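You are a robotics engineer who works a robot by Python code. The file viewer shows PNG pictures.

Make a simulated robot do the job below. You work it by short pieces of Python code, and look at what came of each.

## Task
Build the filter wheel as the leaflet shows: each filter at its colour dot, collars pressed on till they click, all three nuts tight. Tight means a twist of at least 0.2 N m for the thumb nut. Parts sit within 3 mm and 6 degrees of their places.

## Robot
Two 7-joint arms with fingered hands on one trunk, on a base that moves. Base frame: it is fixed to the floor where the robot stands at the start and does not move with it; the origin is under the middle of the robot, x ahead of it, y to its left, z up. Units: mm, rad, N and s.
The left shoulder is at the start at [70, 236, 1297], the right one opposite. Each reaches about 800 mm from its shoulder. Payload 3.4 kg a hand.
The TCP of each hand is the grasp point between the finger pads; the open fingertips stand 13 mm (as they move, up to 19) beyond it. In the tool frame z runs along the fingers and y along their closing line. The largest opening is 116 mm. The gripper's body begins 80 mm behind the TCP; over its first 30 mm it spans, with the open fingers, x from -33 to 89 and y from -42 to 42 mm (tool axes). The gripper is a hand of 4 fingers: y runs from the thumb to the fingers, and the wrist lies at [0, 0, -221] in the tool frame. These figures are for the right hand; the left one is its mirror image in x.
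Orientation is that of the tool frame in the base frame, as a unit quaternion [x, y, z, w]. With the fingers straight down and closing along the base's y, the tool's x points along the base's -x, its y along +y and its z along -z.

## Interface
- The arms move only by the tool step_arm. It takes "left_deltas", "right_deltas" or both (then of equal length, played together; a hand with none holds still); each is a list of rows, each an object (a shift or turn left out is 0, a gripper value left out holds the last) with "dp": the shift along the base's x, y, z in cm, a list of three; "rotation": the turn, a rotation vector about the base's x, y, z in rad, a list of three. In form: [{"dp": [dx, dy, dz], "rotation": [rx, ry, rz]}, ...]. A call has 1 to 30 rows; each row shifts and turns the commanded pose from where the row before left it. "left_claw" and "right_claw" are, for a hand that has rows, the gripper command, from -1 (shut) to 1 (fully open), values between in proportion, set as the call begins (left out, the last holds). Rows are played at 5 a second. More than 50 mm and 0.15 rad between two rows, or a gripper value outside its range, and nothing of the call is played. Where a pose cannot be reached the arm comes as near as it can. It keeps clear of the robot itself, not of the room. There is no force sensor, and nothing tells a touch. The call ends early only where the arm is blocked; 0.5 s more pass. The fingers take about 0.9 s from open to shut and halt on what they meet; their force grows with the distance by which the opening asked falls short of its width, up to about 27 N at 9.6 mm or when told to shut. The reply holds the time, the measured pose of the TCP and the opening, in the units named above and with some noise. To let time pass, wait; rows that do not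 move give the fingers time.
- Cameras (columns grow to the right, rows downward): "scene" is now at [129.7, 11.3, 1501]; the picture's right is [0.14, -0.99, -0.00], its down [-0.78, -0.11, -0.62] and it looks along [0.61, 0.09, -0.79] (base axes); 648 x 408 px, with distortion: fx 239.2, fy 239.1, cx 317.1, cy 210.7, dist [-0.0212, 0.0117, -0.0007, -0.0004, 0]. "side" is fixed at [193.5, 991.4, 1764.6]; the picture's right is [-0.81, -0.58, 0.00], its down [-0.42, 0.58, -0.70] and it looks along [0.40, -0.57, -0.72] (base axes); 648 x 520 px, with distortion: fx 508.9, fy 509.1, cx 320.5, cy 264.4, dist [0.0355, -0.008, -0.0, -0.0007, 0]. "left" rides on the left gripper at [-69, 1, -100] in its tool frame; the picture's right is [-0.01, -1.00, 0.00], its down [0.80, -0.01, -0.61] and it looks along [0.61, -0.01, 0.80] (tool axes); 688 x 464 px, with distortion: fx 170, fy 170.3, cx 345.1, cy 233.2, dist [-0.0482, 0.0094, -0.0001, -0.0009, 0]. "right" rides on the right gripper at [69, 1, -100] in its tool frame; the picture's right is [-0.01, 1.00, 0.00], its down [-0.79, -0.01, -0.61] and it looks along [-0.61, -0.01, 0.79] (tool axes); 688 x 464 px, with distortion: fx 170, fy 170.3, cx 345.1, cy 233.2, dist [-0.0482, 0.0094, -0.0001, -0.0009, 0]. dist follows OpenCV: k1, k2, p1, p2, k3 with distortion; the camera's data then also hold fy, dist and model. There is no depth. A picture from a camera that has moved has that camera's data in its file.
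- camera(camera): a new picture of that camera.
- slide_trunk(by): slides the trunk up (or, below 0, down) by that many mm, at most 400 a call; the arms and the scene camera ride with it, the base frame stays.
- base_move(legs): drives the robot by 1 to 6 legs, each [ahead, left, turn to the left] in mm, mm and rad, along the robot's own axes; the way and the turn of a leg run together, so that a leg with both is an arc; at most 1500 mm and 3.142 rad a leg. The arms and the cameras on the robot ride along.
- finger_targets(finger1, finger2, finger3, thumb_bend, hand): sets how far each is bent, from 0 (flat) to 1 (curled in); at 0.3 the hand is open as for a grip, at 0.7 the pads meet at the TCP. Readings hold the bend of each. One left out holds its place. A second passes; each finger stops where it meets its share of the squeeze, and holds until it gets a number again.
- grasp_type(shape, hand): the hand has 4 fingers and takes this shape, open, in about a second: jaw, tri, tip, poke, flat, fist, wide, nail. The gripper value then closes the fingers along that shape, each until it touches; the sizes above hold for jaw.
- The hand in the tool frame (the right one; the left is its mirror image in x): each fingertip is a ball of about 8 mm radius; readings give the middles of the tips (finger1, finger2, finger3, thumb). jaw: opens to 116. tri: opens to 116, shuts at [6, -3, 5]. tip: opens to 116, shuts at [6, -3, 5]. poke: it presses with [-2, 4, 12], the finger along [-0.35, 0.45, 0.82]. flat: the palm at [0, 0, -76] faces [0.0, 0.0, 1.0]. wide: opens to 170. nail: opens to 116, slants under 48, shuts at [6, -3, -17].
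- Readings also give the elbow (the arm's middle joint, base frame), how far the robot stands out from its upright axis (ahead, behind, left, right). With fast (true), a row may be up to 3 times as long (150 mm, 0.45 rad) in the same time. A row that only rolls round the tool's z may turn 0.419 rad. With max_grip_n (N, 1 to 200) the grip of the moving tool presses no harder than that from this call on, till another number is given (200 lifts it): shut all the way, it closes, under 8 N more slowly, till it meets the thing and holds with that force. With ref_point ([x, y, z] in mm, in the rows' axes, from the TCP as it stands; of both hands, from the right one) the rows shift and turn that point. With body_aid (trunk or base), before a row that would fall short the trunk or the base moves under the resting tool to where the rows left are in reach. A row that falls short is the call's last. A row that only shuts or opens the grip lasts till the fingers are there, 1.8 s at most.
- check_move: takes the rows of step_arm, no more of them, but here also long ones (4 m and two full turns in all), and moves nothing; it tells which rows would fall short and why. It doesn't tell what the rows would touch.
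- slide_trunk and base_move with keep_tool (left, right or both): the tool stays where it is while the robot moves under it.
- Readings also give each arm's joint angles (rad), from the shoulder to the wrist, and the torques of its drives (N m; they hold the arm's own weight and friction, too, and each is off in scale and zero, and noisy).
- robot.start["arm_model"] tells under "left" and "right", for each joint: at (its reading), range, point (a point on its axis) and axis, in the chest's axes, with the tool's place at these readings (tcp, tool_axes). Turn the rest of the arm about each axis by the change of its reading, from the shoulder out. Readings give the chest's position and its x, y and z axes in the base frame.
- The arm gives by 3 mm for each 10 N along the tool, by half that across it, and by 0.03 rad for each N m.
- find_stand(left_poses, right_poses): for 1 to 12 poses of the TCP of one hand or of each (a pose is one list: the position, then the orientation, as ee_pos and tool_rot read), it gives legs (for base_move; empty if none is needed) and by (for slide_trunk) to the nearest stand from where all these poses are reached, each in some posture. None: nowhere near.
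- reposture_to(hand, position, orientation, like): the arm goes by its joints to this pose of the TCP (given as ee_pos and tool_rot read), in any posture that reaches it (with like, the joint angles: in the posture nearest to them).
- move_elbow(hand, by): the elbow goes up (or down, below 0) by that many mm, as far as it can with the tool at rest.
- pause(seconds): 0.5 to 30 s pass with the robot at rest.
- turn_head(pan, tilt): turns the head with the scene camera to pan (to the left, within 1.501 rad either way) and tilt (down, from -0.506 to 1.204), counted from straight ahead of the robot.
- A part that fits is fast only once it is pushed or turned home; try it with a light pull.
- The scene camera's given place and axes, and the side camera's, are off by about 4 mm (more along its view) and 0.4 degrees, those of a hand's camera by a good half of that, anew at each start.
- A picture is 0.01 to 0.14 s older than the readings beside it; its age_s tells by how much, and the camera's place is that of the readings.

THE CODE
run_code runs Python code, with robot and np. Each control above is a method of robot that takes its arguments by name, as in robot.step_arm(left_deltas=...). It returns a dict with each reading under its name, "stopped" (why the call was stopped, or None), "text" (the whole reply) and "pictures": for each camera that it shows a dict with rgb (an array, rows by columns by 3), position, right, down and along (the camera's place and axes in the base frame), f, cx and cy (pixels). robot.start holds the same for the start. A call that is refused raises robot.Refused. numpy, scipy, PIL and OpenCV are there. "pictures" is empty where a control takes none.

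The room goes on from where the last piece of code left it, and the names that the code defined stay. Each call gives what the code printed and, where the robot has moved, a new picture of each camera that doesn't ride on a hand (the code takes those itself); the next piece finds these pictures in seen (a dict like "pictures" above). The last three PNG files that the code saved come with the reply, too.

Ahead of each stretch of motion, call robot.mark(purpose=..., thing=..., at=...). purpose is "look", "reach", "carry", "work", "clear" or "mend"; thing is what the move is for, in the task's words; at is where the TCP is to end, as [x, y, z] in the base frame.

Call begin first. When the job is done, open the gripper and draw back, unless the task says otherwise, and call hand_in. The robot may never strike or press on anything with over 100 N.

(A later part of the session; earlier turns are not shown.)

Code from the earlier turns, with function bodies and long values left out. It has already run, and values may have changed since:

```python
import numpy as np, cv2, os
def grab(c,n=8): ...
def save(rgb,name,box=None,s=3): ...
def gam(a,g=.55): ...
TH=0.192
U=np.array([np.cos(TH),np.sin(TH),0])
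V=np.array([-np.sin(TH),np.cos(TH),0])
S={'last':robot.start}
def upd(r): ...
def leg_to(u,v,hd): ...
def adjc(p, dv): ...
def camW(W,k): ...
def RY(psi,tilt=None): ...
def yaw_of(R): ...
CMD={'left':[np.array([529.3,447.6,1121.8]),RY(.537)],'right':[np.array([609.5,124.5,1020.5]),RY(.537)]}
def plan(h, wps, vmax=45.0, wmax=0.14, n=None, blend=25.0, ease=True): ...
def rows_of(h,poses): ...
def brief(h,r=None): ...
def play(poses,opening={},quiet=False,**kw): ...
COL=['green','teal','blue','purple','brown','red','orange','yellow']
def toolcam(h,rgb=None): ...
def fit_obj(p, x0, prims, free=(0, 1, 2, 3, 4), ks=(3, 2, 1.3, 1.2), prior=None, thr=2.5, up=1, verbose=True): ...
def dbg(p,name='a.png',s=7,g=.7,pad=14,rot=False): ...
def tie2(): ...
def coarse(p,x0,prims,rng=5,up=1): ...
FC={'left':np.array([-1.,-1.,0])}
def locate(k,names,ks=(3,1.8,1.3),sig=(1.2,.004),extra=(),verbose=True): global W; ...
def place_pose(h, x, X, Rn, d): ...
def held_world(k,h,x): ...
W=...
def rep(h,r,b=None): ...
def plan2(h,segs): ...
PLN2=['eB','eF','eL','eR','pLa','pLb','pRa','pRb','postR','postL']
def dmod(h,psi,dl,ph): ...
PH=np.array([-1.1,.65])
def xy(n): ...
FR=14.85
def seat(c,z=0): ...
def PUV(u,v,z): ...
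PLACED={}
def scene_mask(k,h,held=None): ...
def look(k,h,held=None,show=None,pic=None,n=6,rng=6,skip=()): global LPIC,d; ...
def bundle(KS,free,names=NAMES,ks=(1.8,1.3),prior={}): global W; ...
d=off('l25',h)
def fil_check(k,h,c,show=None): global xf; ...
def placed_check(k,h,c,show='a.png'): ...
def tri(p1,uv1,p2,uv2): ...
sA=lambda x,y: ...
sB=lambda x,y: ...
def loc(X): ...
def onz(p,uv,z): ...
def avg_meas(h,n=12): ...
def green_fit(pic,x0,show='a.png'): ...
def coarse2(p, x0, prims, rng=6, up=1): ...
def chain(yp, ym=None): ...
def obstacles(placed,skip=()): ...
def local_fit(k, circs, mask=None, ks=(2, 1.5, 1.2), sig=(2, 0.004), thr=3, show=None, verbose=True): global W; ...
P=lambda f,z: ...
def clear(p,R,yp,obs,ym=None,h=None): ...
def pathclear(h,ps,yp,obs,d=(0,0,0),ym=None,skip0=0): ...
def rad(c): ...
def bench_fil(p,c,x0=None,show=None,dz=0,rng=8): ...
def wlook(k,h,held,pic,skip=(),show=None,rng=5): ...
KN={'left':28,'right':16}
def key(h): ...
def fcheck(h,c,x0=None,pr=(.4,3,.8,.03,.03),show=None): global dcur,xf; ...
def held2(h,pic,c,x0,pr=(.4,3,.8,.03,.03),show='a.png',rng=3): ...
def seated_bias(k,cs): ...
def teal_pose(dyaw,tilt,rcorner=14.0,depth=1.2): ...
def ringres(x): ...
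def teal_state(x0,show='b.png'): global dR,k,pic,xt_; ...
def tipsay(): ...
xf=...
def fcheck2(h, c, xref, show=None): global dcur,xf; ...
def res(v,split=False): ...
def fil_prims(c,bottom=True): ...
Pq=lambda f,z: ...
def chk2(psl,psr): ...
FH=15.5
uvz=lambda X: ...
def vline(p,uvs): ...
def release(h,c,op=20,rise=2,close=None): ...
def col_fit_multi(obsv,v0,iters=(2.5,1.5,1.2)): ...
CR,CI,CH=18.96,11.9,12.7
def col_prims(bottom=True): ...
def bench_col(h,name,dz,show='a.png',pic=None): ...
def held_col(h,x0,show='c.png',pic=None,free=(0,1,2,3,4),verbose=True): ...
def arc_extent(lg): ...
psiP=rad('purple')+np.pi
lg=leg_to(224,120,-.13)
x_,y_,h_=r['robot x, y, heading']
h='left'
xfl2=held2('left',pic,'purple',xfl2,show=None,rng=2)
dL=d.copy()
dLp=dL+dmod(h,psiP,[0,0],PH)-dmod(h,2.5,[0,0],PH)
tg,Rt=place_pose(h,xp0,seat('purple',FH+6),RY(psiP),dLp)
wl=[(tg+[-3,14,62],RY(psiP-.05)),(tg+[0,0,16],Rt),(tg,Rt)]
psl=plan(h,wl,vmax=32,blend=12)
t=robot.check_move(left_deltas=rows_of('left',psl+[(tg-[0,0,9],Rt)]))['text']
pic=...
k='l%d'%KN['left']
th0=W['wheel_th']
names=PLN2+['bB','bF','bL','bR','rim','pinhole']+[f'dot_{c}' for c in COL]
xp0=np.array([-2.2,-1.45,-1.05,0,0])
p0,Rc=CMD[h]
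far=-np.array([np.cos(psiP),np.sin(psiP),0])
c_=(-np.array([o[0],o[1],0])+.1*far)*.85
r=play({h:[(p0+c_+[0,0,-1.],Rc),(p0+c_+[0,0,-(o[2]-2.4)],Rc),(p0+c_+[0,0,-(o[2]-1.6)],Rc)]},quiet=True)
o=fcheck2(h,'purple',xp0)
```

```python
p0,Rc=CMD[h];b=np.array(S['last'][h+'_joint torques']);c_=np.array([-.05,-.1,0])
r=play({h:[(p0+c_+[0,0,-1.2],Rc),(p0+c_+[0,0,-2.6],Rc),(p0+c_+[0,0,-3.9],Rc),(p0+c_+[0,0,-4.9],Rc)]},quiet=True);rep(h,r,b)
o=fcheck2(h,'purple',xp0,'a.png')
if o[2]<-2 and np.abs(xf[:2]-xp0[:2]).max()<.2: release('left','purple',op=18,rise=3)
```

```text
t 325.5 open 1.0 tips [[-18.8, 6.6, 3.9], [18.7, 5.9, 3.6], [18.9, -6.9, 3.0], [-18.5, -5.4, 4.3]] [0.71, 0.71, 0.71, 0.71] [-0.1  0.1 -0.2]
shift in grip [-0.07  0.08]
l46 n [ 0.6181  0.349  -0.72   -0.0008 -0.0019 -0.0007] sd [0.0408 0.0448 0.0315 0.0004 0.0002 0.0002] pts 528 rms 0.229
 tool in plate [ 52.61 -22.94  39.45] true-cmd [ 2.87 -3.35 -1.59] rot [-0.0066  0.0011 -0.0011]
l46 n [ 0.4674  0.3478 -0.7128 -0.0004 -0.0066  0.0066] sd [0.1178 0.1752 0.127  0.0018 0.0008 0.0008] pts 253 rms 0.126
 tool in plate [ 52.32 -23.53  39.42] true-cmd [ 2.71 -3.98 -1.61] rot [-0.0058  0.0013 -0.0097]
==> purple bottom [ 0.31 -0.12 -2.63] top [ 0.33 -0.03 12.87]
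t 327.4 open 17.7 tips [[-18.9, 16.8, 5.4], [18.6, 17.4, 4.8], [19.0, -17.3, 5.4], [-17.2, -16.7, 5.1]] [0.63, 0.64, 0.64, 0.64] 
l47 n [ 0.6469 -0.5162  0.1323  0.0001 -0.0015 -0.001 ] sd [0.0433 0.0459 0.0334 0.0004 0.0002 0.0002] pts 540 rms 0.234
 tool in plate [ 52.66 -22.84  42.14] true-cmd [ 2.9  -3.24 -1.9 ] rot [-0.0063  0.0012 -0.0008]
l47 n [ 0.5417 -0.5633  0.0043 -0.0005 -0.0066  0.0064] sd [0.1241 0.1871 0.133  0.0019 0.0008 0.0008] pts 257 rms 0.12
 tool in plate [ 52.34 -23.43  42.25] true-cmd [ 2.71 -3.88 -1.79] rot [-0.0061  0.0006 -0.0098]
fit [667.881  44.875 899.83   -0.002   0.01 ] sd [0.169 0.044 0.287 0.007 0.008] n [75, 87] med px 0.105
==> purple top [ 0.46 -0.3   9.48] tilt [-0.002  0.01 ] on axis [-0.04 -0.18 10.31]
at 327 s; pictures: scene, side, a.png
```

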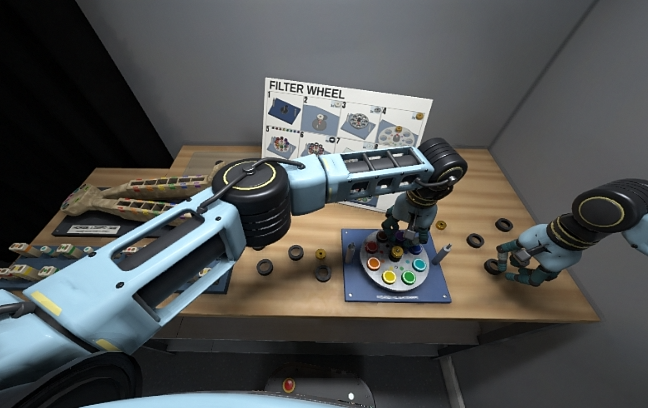

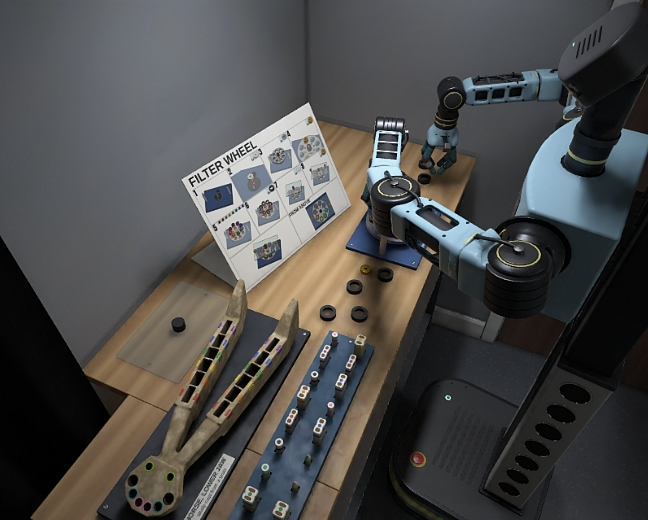

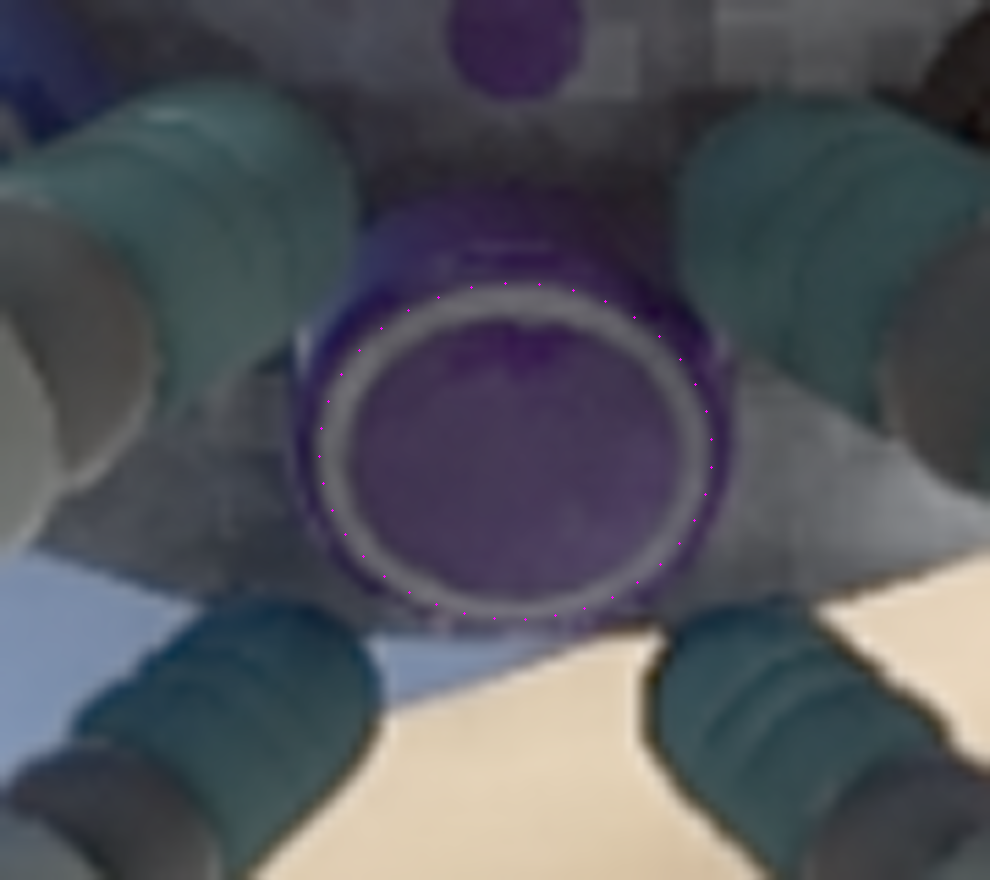

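```python
brief('right');pr_=grab('right',10);save(gam(pr_['rgb'],.6),'b.png',s=2)
pc=grab('scene',8);save(gam(pc['rgb'],.6),'a.png',box=(430,200,590,300),s=7)
```

```text
right t 327.4 pos [ 625.8 -195.2  908.7] err [-0.5 -1.4  0.9] rerr [0.003 0.001 0.003] yaw -0.997 open 5.4 
  q [0.991, 1.44, -1.162, 1.957, 1.44, -1.442, 0.002] tq [6.14, 4.94, 6.1, 0.15, 0.09, 0.04, -0.15] 
  elbow [355.8, -332.4, 1173.5] tips [[19.1, 9.9, 4.2], [-19.0, 9.8, 4.5], [-19.1, -10.4, 4.3], [17.8, -8.8, 5.0]] [0.69, 0.69, 0.68, 0.68]
at 327 s; pictures: b.png, a.png
```

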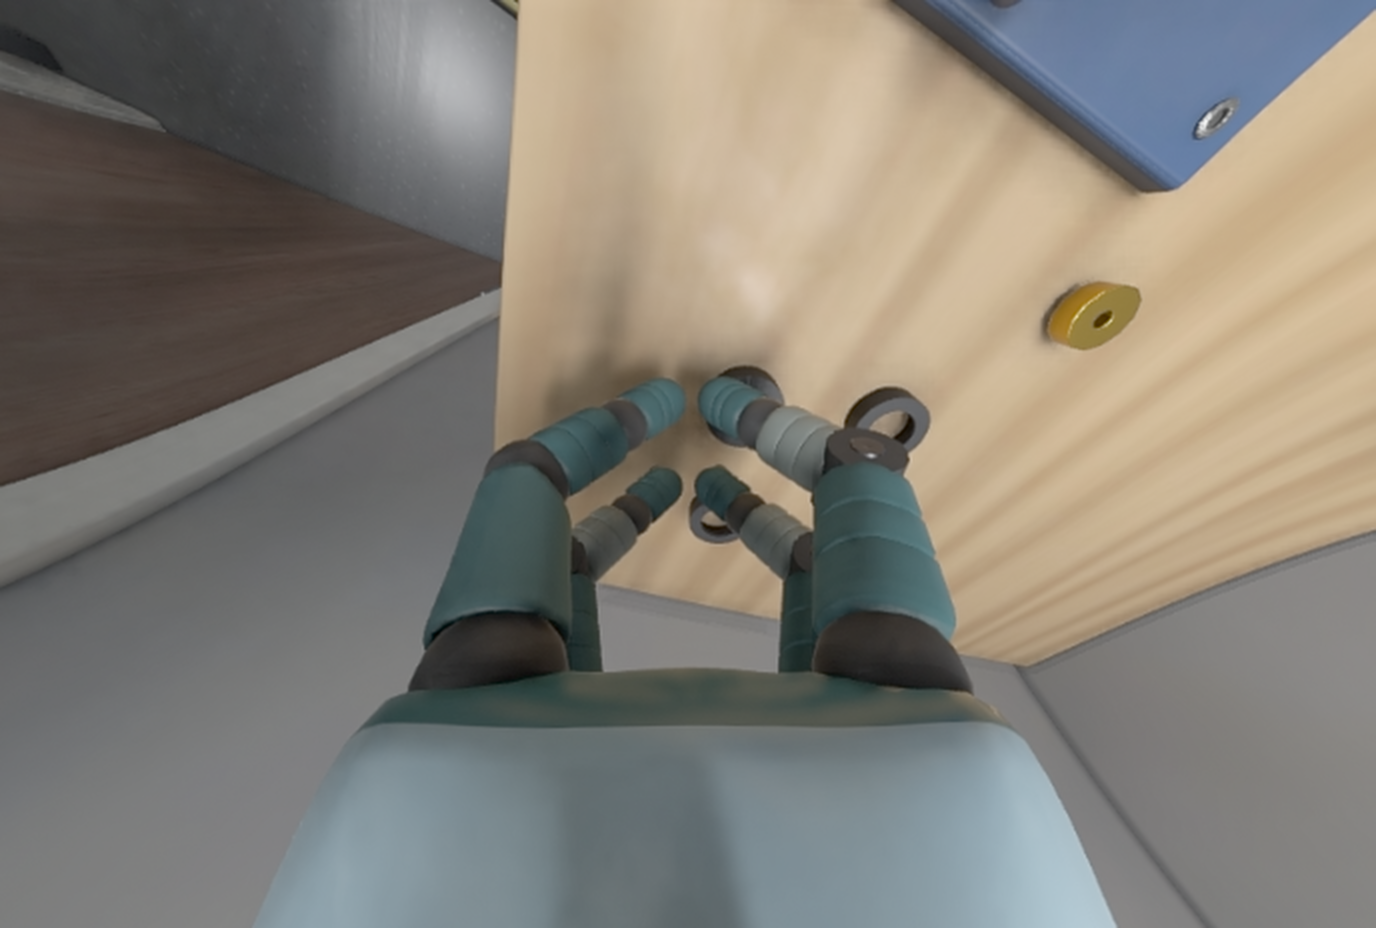

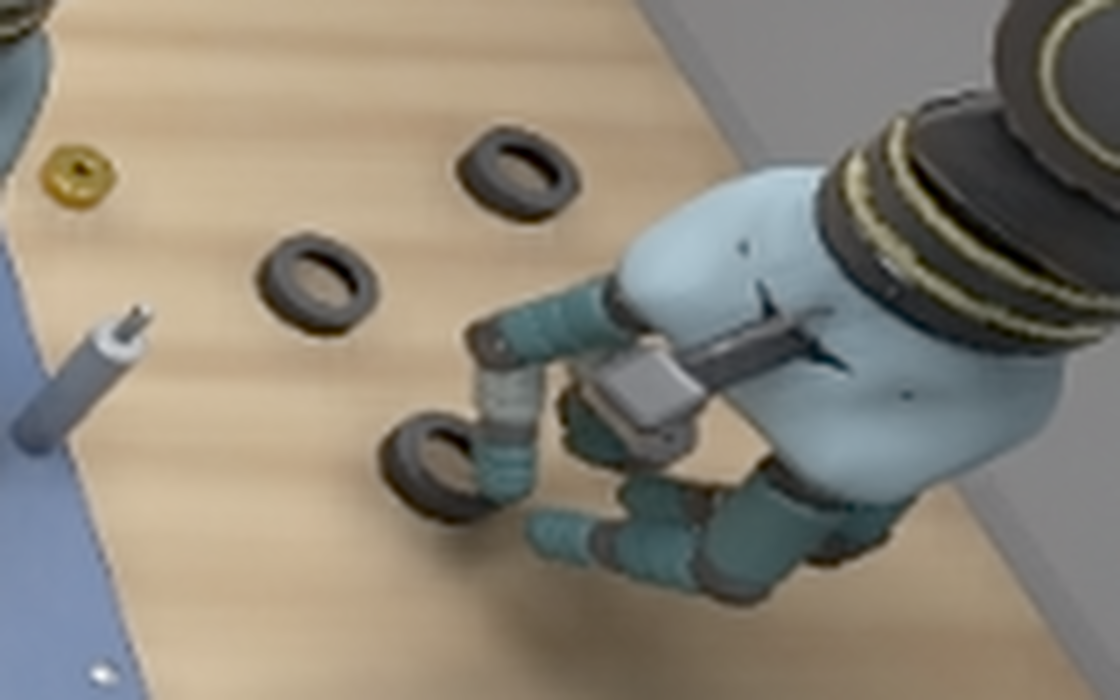

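```python
k=key('right');look(k,'right',None,pic=pr_,rng=8);dR=d.copy();p=camW(W,k)
x0=onz(p,(371,203),W['zt']+CH);print(x0)
xc=fit_obj(p,coarse(p,[*x0,0,0],[col_prims()[0],col_prims()[2]],4),[col_prims()[0],col_prims()[2]],free=(0,1),ks=(2,1.5,1.2));dbg(p,'a.png',s=12,g=.6)
PC=adjc(pc,np.array([W[f'm_scene{j}'] for j in range(6)]))
x1=fit_obj(PC,coarse(PC,[*xy('cR1')[:2],W['zt']+CH,0,0],col_prims(),5),col_prims(),free=(0,1),ks=(2,1.3));x4=fit_obj(PC,coarse(PC,[*xc[:3],0,0],col_prims(),5),col_prims(),free=(0,1),ks=(2,1.3));dbg(PC,'b.png',s=20,g=.6)
print('scene says',x4[:2]-(x1[:2]-xy('cR1')[:2]))
BENCH={n:(CR,CH) for n in['cL1','cL2','cL3','cL4','cR1','cR2','cR3','cR4']};BENCH.update(nutA=(13,14.2),nutR=(13,14.2))
def obs_all(skip=()):
    o=obstacles(PLACED,skip)
    for n,(r_,H_) in BENCH.items():
        if n not in skip: o[n]=(xy(n),r_,W['zt']+H_)
    o['horn']=(PUV(695,372,0),16,995);o['tooth']=(PUV(560,335,0),22,925)
    return o
for n in('cL1','cL2','cL3','cL4'):
    print(n,[(round(float(a),1),clear(xy(n)+[0,0,13.5],RY(a),26,obs_all((n,)),h='left')) for a in np.arange(-1.8,1.5,.4)])
```

```text
r30 n [-0.5377 -0.5025  0.3835  0.0007  0.0012 -0.0032] sd [1.7184 1.4222 1.3695 0.0062 0.0031 0.005 ] pts 50 rms 0.205
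 tool in plate [ -32.99 -250.37   44.47] true-cmd [ 3.24 -0.89 -0.6 ] rot [-0.0004  0.      0.0057]
[ 652.09923397 -184.38153954  864.81564093]
fit [ 655.38  -186.763  864.816    0.       0.   ] sd [0.078 0.047] n [53, 23] med px 0.127
fit [ 722.108 -157.448  864.816    0.       0.   ] sd [0.204 0.172] n [30, 19, 10] med px 0.136
fit [ 653.815 -188.562  864.816    0.       0.   ] sd [0.211 0.184] n [18, 13, 11] med px 0.121
scene says [ 653.61233698 -189.15259909]
cL1 [(-1.8, (9.9, 'cL3')), (-1.4, (7.9, 'cL3')), (-1.0, (15.6, 'cL3')), (-0.6, (7.9, 'cL3')), (-0.2, (9.9, 'cL3')), (0.2, (20.0, 'cL3')), (0.6, (30.1, 'cL3')), (1.0, (14.4, 'horn')), (1.4, (0.1, 'horn'))]
cL2 [(-1.8, (18.6, 'cL3')), (-1.4, (26.4, 'cL3')), (-1.0, (16.1, 'nutA')), (-0.6, (6.3, 'nutA')), (-0.2, (6.3, 'nutA')), (0.2, (11.5, 'nutA')), (0.6, (4.7, 'nutA')), (1.0, (9.4, 'nutA')), (1.4, (19.2, 'cL3'))]
cL3 [(-1.8, (9.9, 'cL1')), (-1.4, (7.9, 'cL1')), (-1.0, (15.6, 'cL1')), (-0.6, (7.9, 'cL1')), (-0.2, (9.9, 'cL1')), (0.2, (9.1, 'tooth')), (0.6, (15.2, 'tooth')), (1.0, (9.4, 'tooth')), (1.4, (9.0, 'cL1'))]
cL4 [(-1.8, (-5.8, 'nutA')), (-1.4, (1.3, 'nutA')), (-1.0, (-7.6, 'studL')), (-0.6, (-5.5, 'nutA')), (-0.2, (4.0, 'nutA')), (0.2, (-1.3, 'postL')), (0.6, (5.9, 'postL')), (1.0, (-2.1, 'postL')), (1.4, (-5.5, 'nutA'))]
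at 327 s; pictures: a.png, b.png
```

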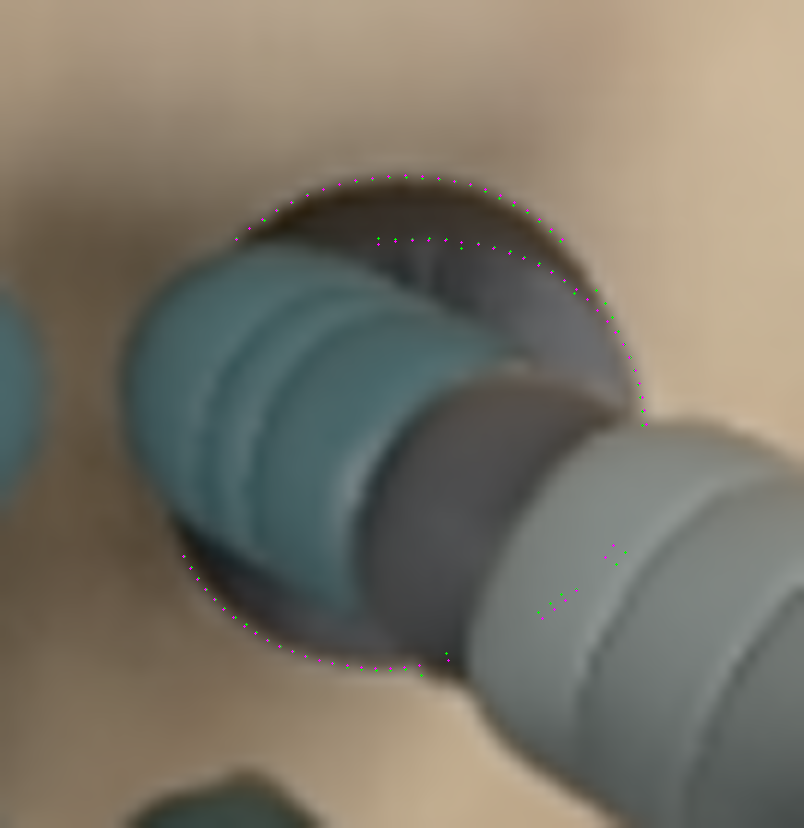

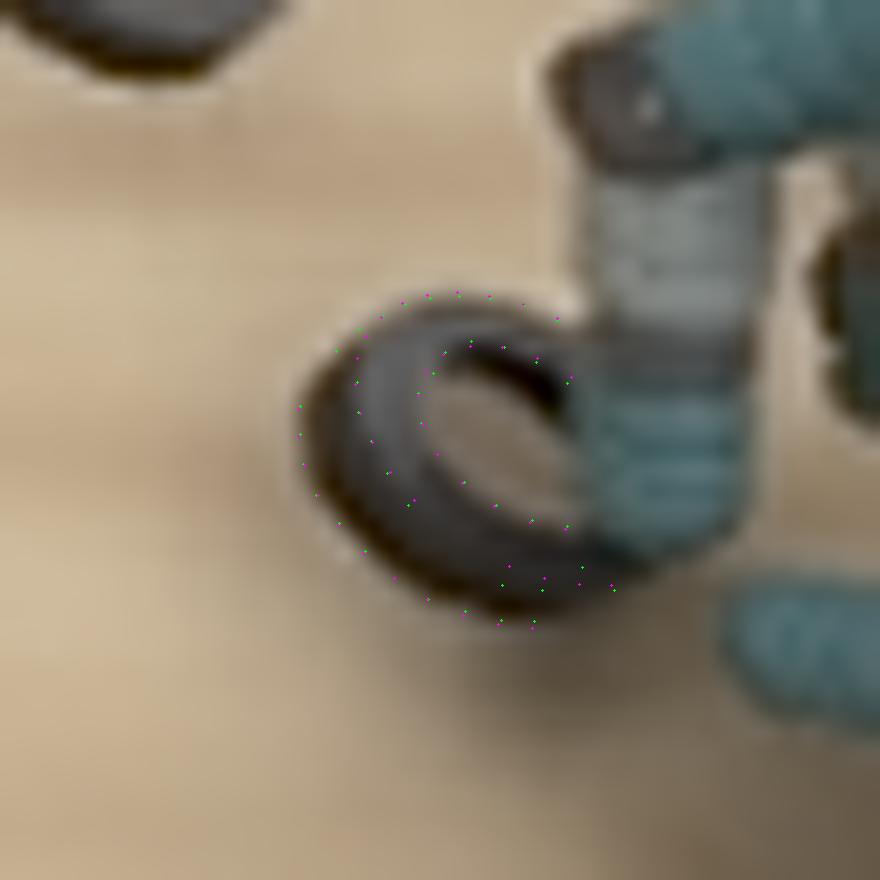

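```python
W['cR4_x'],W['cR4_y']=654.8,-187.6
dL=np.array([2.0,-2.5,-1.5]);p0,Rc=CMD['left'];C2=xy('cL2')+[0,0,CH+.5]-dL
wl=[(p0+[0,0,25],Rc),(PUV(668,-30,975),RY(2.5)),(PUV(655,110,965),RY(1.75)),(C2+[0,0,65],RY(1.35)),(C2+[0,0,40],RY(1.3))]
psl=plan('left',wl,vmax=40,blend=12);print(pathclear('left',psl,17,obs_all(),dL))
p0,Rc=CMD['right'];G=np.array([652.1,-185.9,865.3])
psr=plan('right',[(G+[0,0,24],Rc),(G,Rc)],vmax=12,blend=6);print(clear(G+dR,Rc,27,obs_all(('cR4',)),h='right'))
if chk2(psl,psr):
    robot.mark(purpose='mend',thing='collar',at=G.tolist())
    r=play({'left':psl,'right':psr},{'right':38})
    xcr=held_col('right',[*(FC['right']+[0,0,.5]),0,0],free=(0,1,2));print(xcr[:3]-FC['right'])
    xcl=bench_col('left','cL2',-1.3)
```

```text
[(1.2, 'brown'), (15.2, 'nut'), (18.0, 'nut'), (29.6, 'nut'), (44.5, 'nut'), (34.6, 'studL'), (19.3, 'studL'), (18.0, 'studL'), (21.4, 'studL'), (23.6, 'studL'), (39.3, 'studL'), (57.8, 'postL'), (56.5, 'cL2'), (39.6, 'cL2'), (28.6, 'cL2')]
(11.8, 'cR1')
every row is in reach
left fingertips at the last pose, as now bent (base frame): [[577.0, 315.0, 900.0], [567.0, 278.0, 900.0], [599.0, 269.0, 900.0], [609.0, 305.0, 899.0]]
right fingertips at the last pose, as now bent (base frame): [[649.0, -164.0, 862.0], [669.0, -196.0, 862.0], [652.0, -207.0, 862.0], [634.0, -175.0, 862.0]]
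left t 331.8 pos [588.5 292.3 904.9] err [ 0.3 -2.8 -1.9] rerr [0.005 0.006 0.004] yaw 1.304 open 17.9 
  q [1.381, 0.691, -1.592, 1.99, -1.761, 1.506, 0.974] tq [11.43, -0.45, 5.22, 0.57, -0.06, -0.03, 0.03] 
  elbow [462.3, 568.0, 1153.2] tips [[-18.9, 16.8, 5.4], [18.6, 17.4, 4.8], [19.0, -17.3, 5.4], [-18.2, -17.8, 6.1]] [0.64, 0.64, 0.64, 0.64]
right t 331.8 pos [ 652.  -184.   866.1] err [-0.1  1.9  0.8] rerr [0.003 0.001 0.003] yaw -0.997 open 37.9 
  q [0.948, 1.302, -1.19, 1.812, 1.361, -1.389, -0.009] tq [7.76, 4.29, 6.29, 0.22, 0.02, -0.02, -0.09] 
  elbow [380.2, -320.7, 1150.1] tips [[19.3, 27.5, 3.6], [-19.4, 26.6, 4.9], [-19.6, -27.2, 5.3], [17.3, -27.1, 5.0]] [0.57, 0.57, 0.57, 0.57]
fit [-4.587 -0.203  1.648  0.     0.   ] sd [0.066 0.025 0.106] n [128, 69, 42] med px 0.112
[-1.8871272  -0.90301674  0.74756498]
fit [588.403 294.841 866.116   0.      0.   ] sd [0.042 0.032] n [70, 63, 33] med px 0.122
cL2 from cmd [  0.16  -0.23 -40.7 ] from map [-1.84  2.27]
at 332 s; pictures: scene, side, c.png, a.png
```

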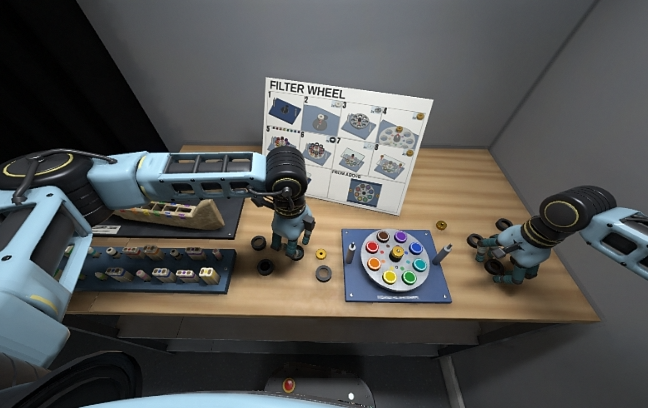

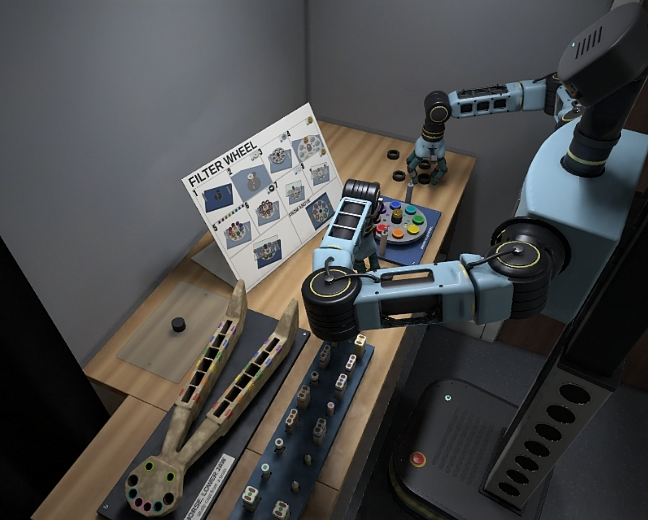

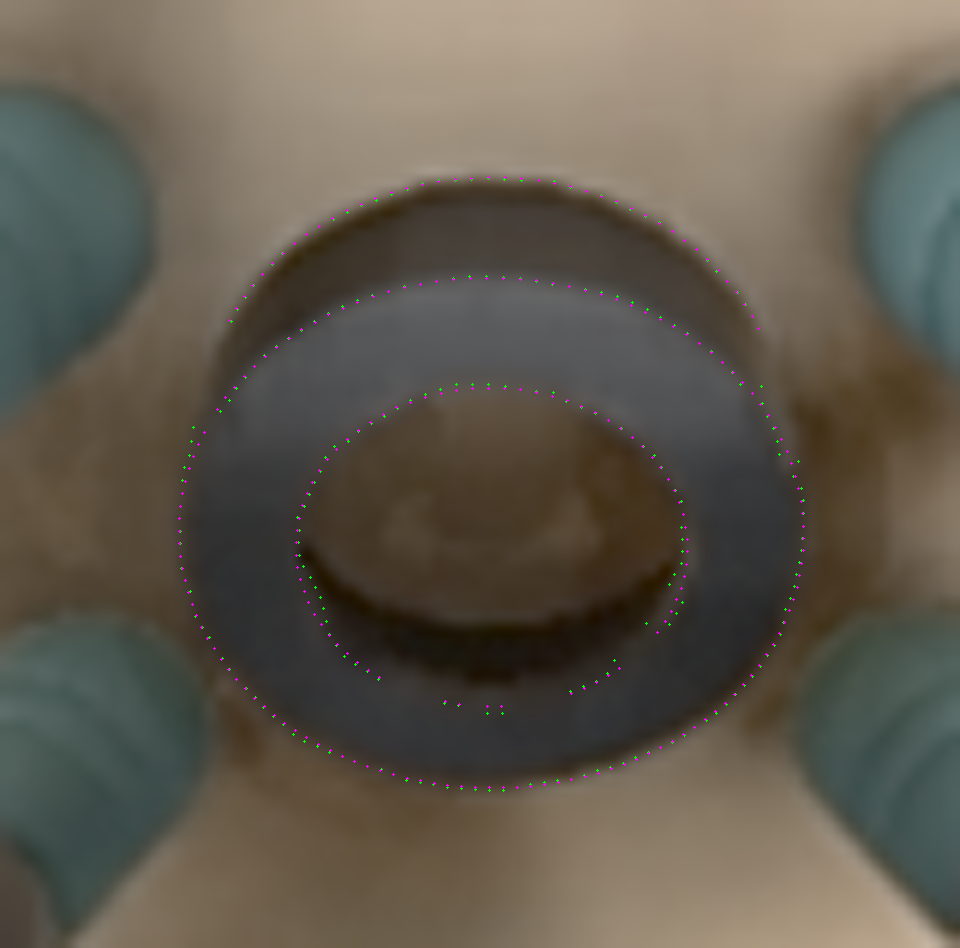

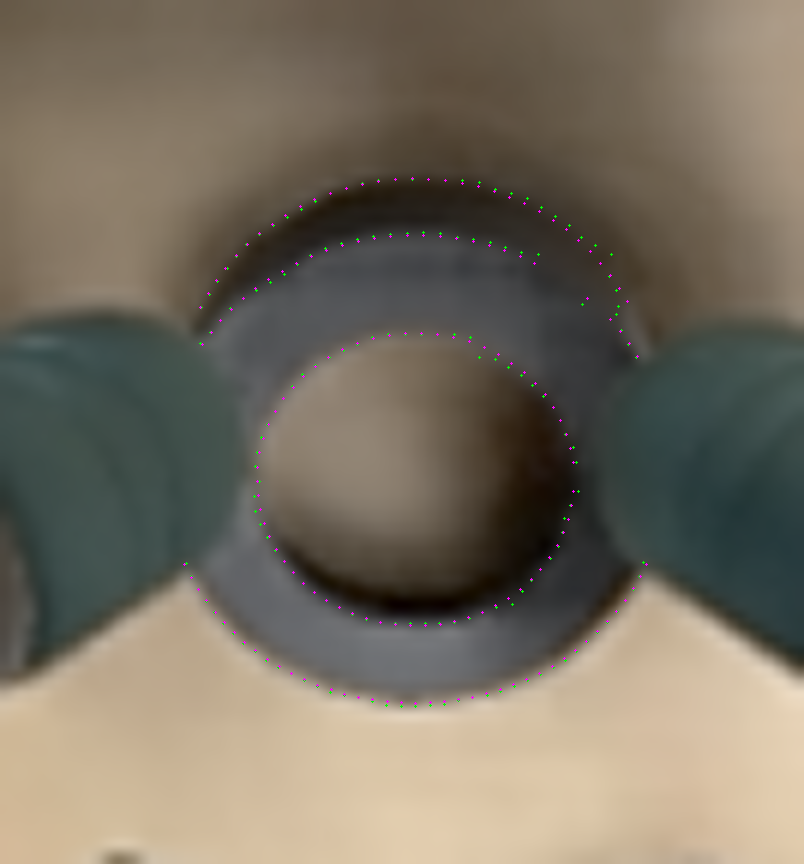

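```python
XC={'right':np.array([-1.85,1.0,1.1,0,0]),'left':np.array([-1.7,-1.2,0,0,0])}
def col_carry(h,c,dl,vias,d,xnow=None,gap=4.5,hold=6):
    p0,Rc=CMD[h];psi=rad(c)+dl-(np.pi if h=='left' else 0);psi=(psi+np.pi)%(2*np.pi)-np.pi
    g=p0 if xnow is None else p0+Rc.apply(xnow[:3]-XC[h][:3])
    tg,Rt=place_pose(h,XC[h],seat(c,10+gap+CH),RY(psi),d)
    y0=yaw_of(Rc);dy=(psi-y0+np.pi)%(2*np.pi)-np.pi
    wp=[(g+[0,0,40],Rc)]+[(v_,RY(y0+dy*f)) for v_,f in vias]+[(tg+[0,0,16],Rt),(tg,Rt)]
    ps=[((p0+g)/2,Rc)]+[(g,Rc)]*(hold-1);keep=CMD[h];CMD[h]=[g,Rc]
    ps+=plan2(h,[([(g+[0,0,7],Rc)],dict(vmax=8,ease=False)),(wp,dict(vmax=36,blend=12))]);CMD[h]=keep
    return ps,tg
dR=np.array([2.6,-.2,0.])
psr,tg=col_carry('right','blue',-.08,[(PUV(655,-215,965),.5),(PUV(650,-130,965),1)],dR,xcr)
pcs=pathclear('right',psr,16,obs_all(('cR4',)),dR);print(len(psr),pcs[6:])
psl=plan('left',[(np.array([xcl[0],xcl[1],xcl[2]+.4]),None)],vmax=10);psl=[CMD['left']]*2+psl
if chk2(psl,psr) and min(pcs[6:])[0]>3:
    robot.mark(purpose='carry',thing='collar',at=tg.tolist())
    r=play({'left':psl,'right':psr},{'right':0,'left':36},max_grip_n=4)
    pic=grab('right',10);xcr=held_col('right',XC['right'],pic=pic);save(gam(pic['rgb'],.6),'b.png',s=2)
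```

```text
17 [(21.3, 'cR1'), (27.3, 'cR1'), (35.6, 'cR1'), (45.5, 'cR1'), (49.7, 'postR'), (31.0, 'studR'), (10.1, 'studR'), (11.4, 'studR'), (7.8, 'studR'), (7.4, 'studR'), (7.4, 'purple')]
every row is in reach
left fingertips at the last pose, as now bent (base frame): [[577.0, 315.0, 859.0], [567.0, 278.0, 859.0], [599.0, 269.0, 859.0], [610.0, 304.0, 859.0]]
right fingertips at the last pose, as now bent (base frame): [[654.0, 39.0, 914.0], [672.0, 6.0, 913.0], [625.0, -20.0, 913.0], [607.0, 13.0, 913.0]]
left t 335.8 pos [587.9 292.1 863.9] err [-0.5 -2.7 -2.6] rerr [0.002 0.007 0.004] yaw 1.304 open 35.1 
  q [1.314, 0.675, -1.639, 1.95, -1.843, 1.44, 0.967] tq [11.61, 0.0, 5.13, 1.13, -0.04, -0.01, 0.02] 
  elbow [461.2, 565.3, 1134.9] tips [[-18.3, 26.0, 4.2], [18.9, 25.3, 4.5], [19.2, -26.0, 5.3], [-18.5, -25.9, 5.0]] [0.57, 0.58, 0.58, 0.58]
right t 335.8 pos [639.2   9.3 918. ] err [-1.2 -0.   0.2] rerr [-0.002  0.001  0.007] yaw -1.073 open 16.8 
  q [1.1, 0.859, -1.201, 1.96, 1.29, -1.686, 0.597] tq [8.84, 1.87, 6.12, 1.16, 0.02, 0.16, -0.18] 
  elbow [474.3, -243.6, 1116.5] tips [[18.4, 16.1, 3.4], [-18.4, 16.2, 4.4], [-18.9, -16.7, 4.0], [18.2, -15.1, 4.1]] [0.64, 0.64, 0.65, 0.65]
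fit [-1.682  1.181  0.501  0.014 -0.011] sd [0.1   0.035 0.159 0.007 0.004] n [68, 69, 16] med px 0.125
at 336 s; pictures: scene, side, c.png, b.png
```

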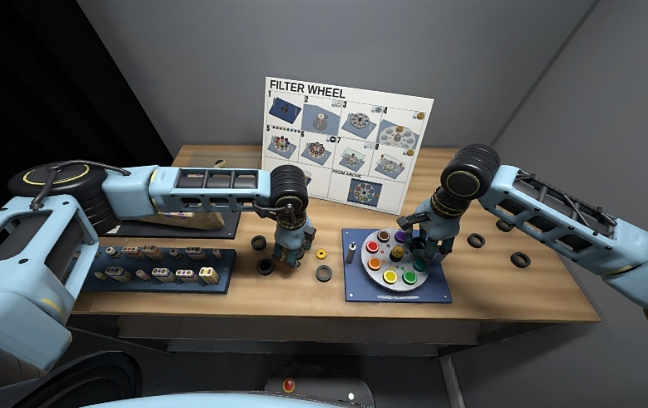

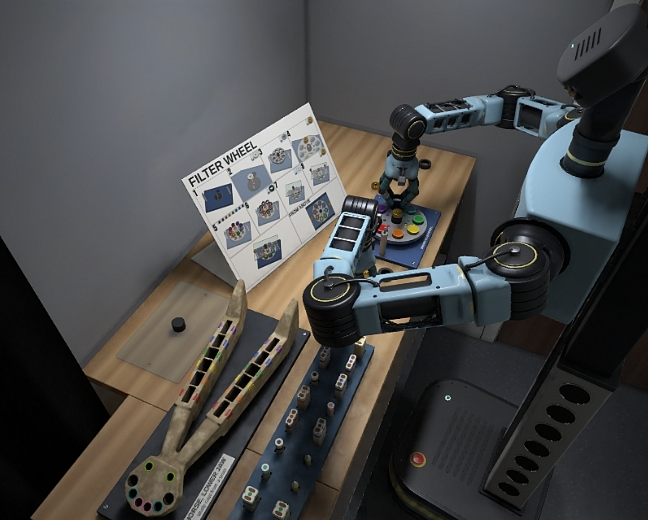

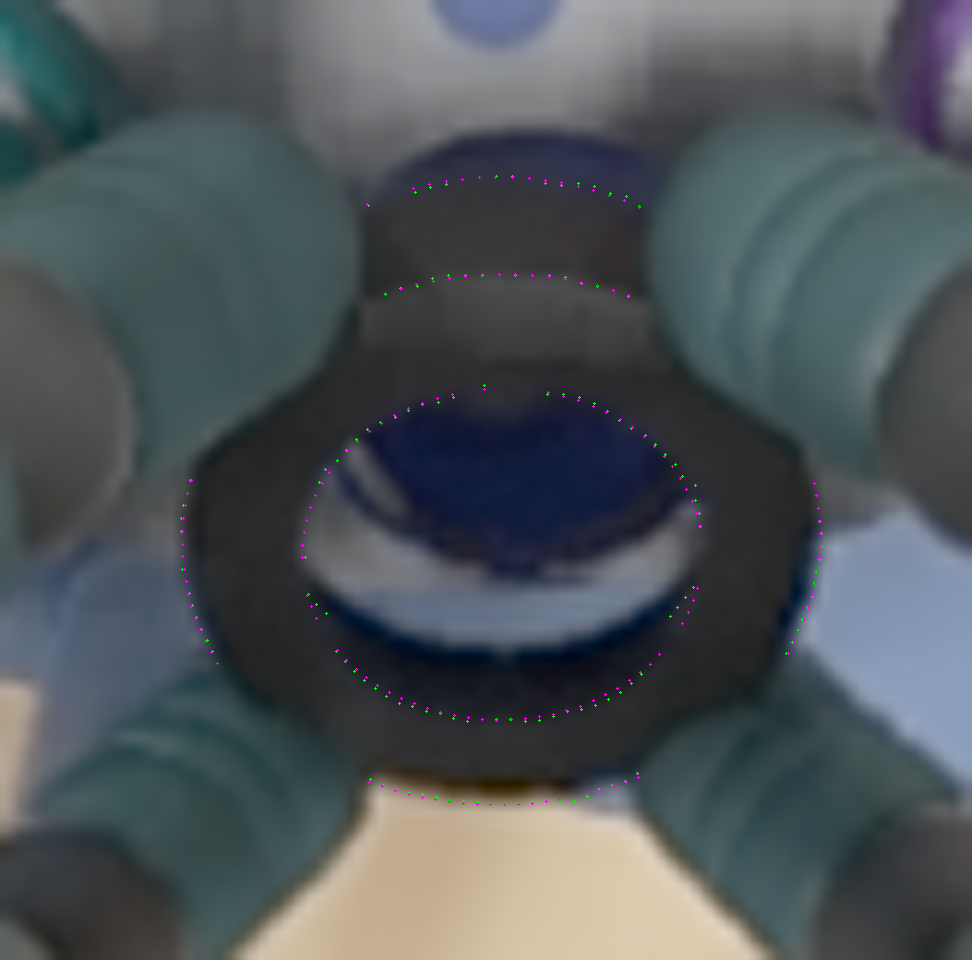

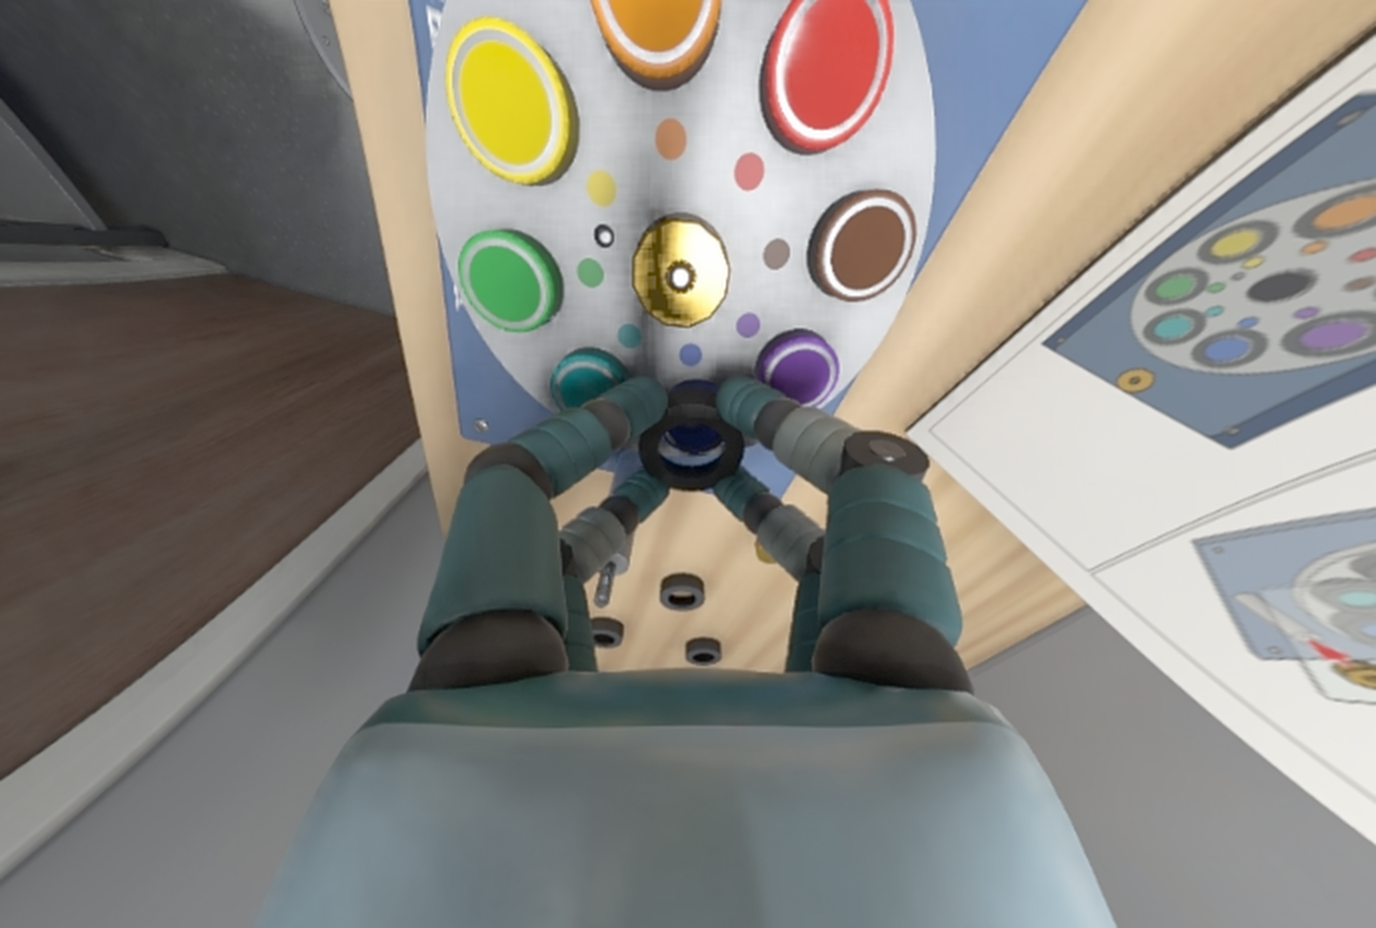

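```python
def ccheck(h,c,xref,free=(0,1),show=None,pic=None):
    global xf,dcur
    pic=grab(h,8) if pic is None else pic;tc=toolcam(h,pic['rgb'])
    x=fit_obj(tc,xref,col_prims(False),up=-1,free=free,ks=(1.8,1.3,1.1),thr=2,verbose=False,prior=(2,2,1,.05,.05))
    if show: dbg(tc,show,s=12,g=.5)
    x5=fit_obj(tc,x,col_prims(False),up=-1,ks=(1.3,1.1),thr=2,verbose=False,prior=(2,2,1,.05,.05))
    print('shift in grip',(x[:3]-xref[:3]).round(2),'free fit',x5.round(3));xf=x
    import io,contextlib
    k=key(h)
    with contextlib.redirect_stdout(io.StringIO()): dcur=wlook(k,h,(xf,CR,CH),pic,(c,))
    X,ax=held_world(k,h,xf);o=X-ax*CH-seat(c);print('==>',k,c,'collar bottom',o.round(2),'top',(X-seat(c)).round(2),'d',dcur.round(2));return o
h='right';x0c=np.array([*xcr[:3],0,0]);o=ccheck(h,'blue',x0c,pic=pic)
p0,Rc=CMD[h];c_=-np.array([o[0],o[1],0])*.9
r=play({h:[(p0+c_+[0,0,-1.],Rc),(p0+c_+[0,0,-(o[2]-12.2)],Rc),(p0+c_+[0,0,-(o[2]-11.4)],Rc)]},quiet=True);rep(h,r)
o=ccheck(h,'blue',x0c,show='a.png')
```

```text
shift in grip [-0.   -0.04  0.  ] free fit [-1.658  1.18   0.465  0.015 -0.01 ]
==> r31 blue collar bottom [-1.72 -0.76 16.46] top [-1.71 -0.75 29.16] d [ 0.85 -1.16  1.36]
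t 336.6 open 16.8 tips [[18.4, 16.1, 3.4], [-18.4, 16.2, 4.4], [-18.9, -16.7, 4.0], [18.2, -15.1, 4.1]] [0.64, 0.64, 0.65, 0.65] 
shift in grip [-0.04 -0.01  0.  ] free fit [-1.563  1.209  0.27   0.016 -0.004]
==> r32 blue collar bottom [-0.43  0.42 11.11] top [-0.38  0.42 23.81] d [ 0.57 -0.67  1.07]
at 337 s; pictures: scene, side, a.png
```

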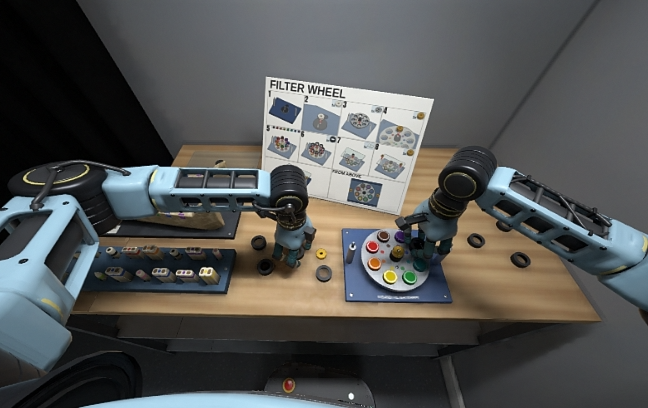

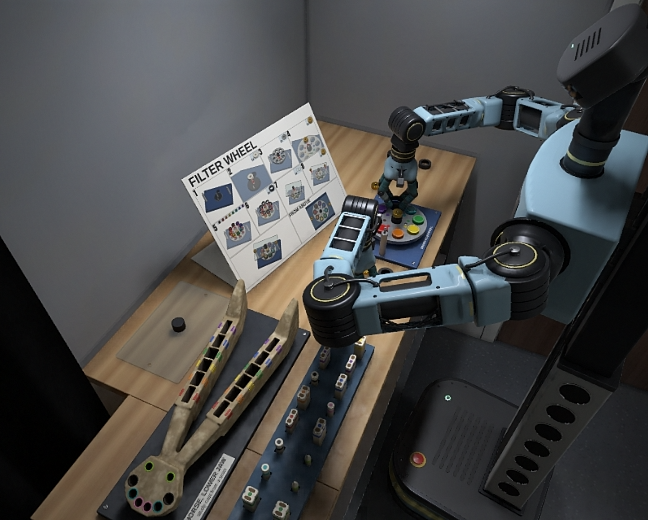

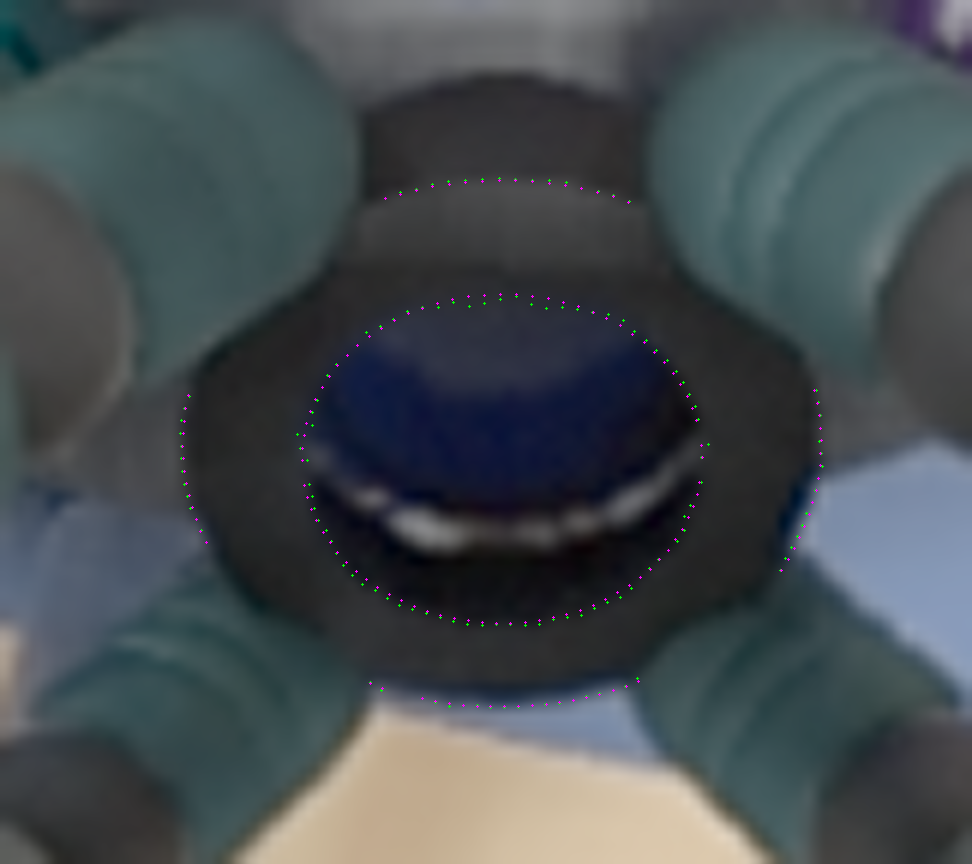

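```python
p0,Rc=CMD[h];b=np.array(S['last'][h+'_joint torques']);c_=np.array([.38,-.38,0])
r=play({h:[(p0+c_+[0,0,-z],Rc) for z in(.5,1.8,3.4,5.)]},quiet=True);rep(h,r,b)
o=ccheck(h,'blue',x0c,show='a.png')
```

```text
t 337.8 open 17.2 tips [[18.4, 16.1, 3.4], [-18.4, 16.2, 4.4], [-18.9, -16.7, 4.0], [18.2, -15.1, 4.1]] [0.64, 0.64, 0.65, 0.65] [0.1 0.3 0.6]
shift in grip [-0.08 -0.07  0.  ] free fit [-1.478  1.189  0.113  0.017 -0.003]
==> r33 blue collar bottom [ 0.62 -0.32  5.66] top [ 0.67 -0.33 18.36] d [ 1.27 -0.97  0.62]
at 338 s; pictures: scene, side, a.png
```

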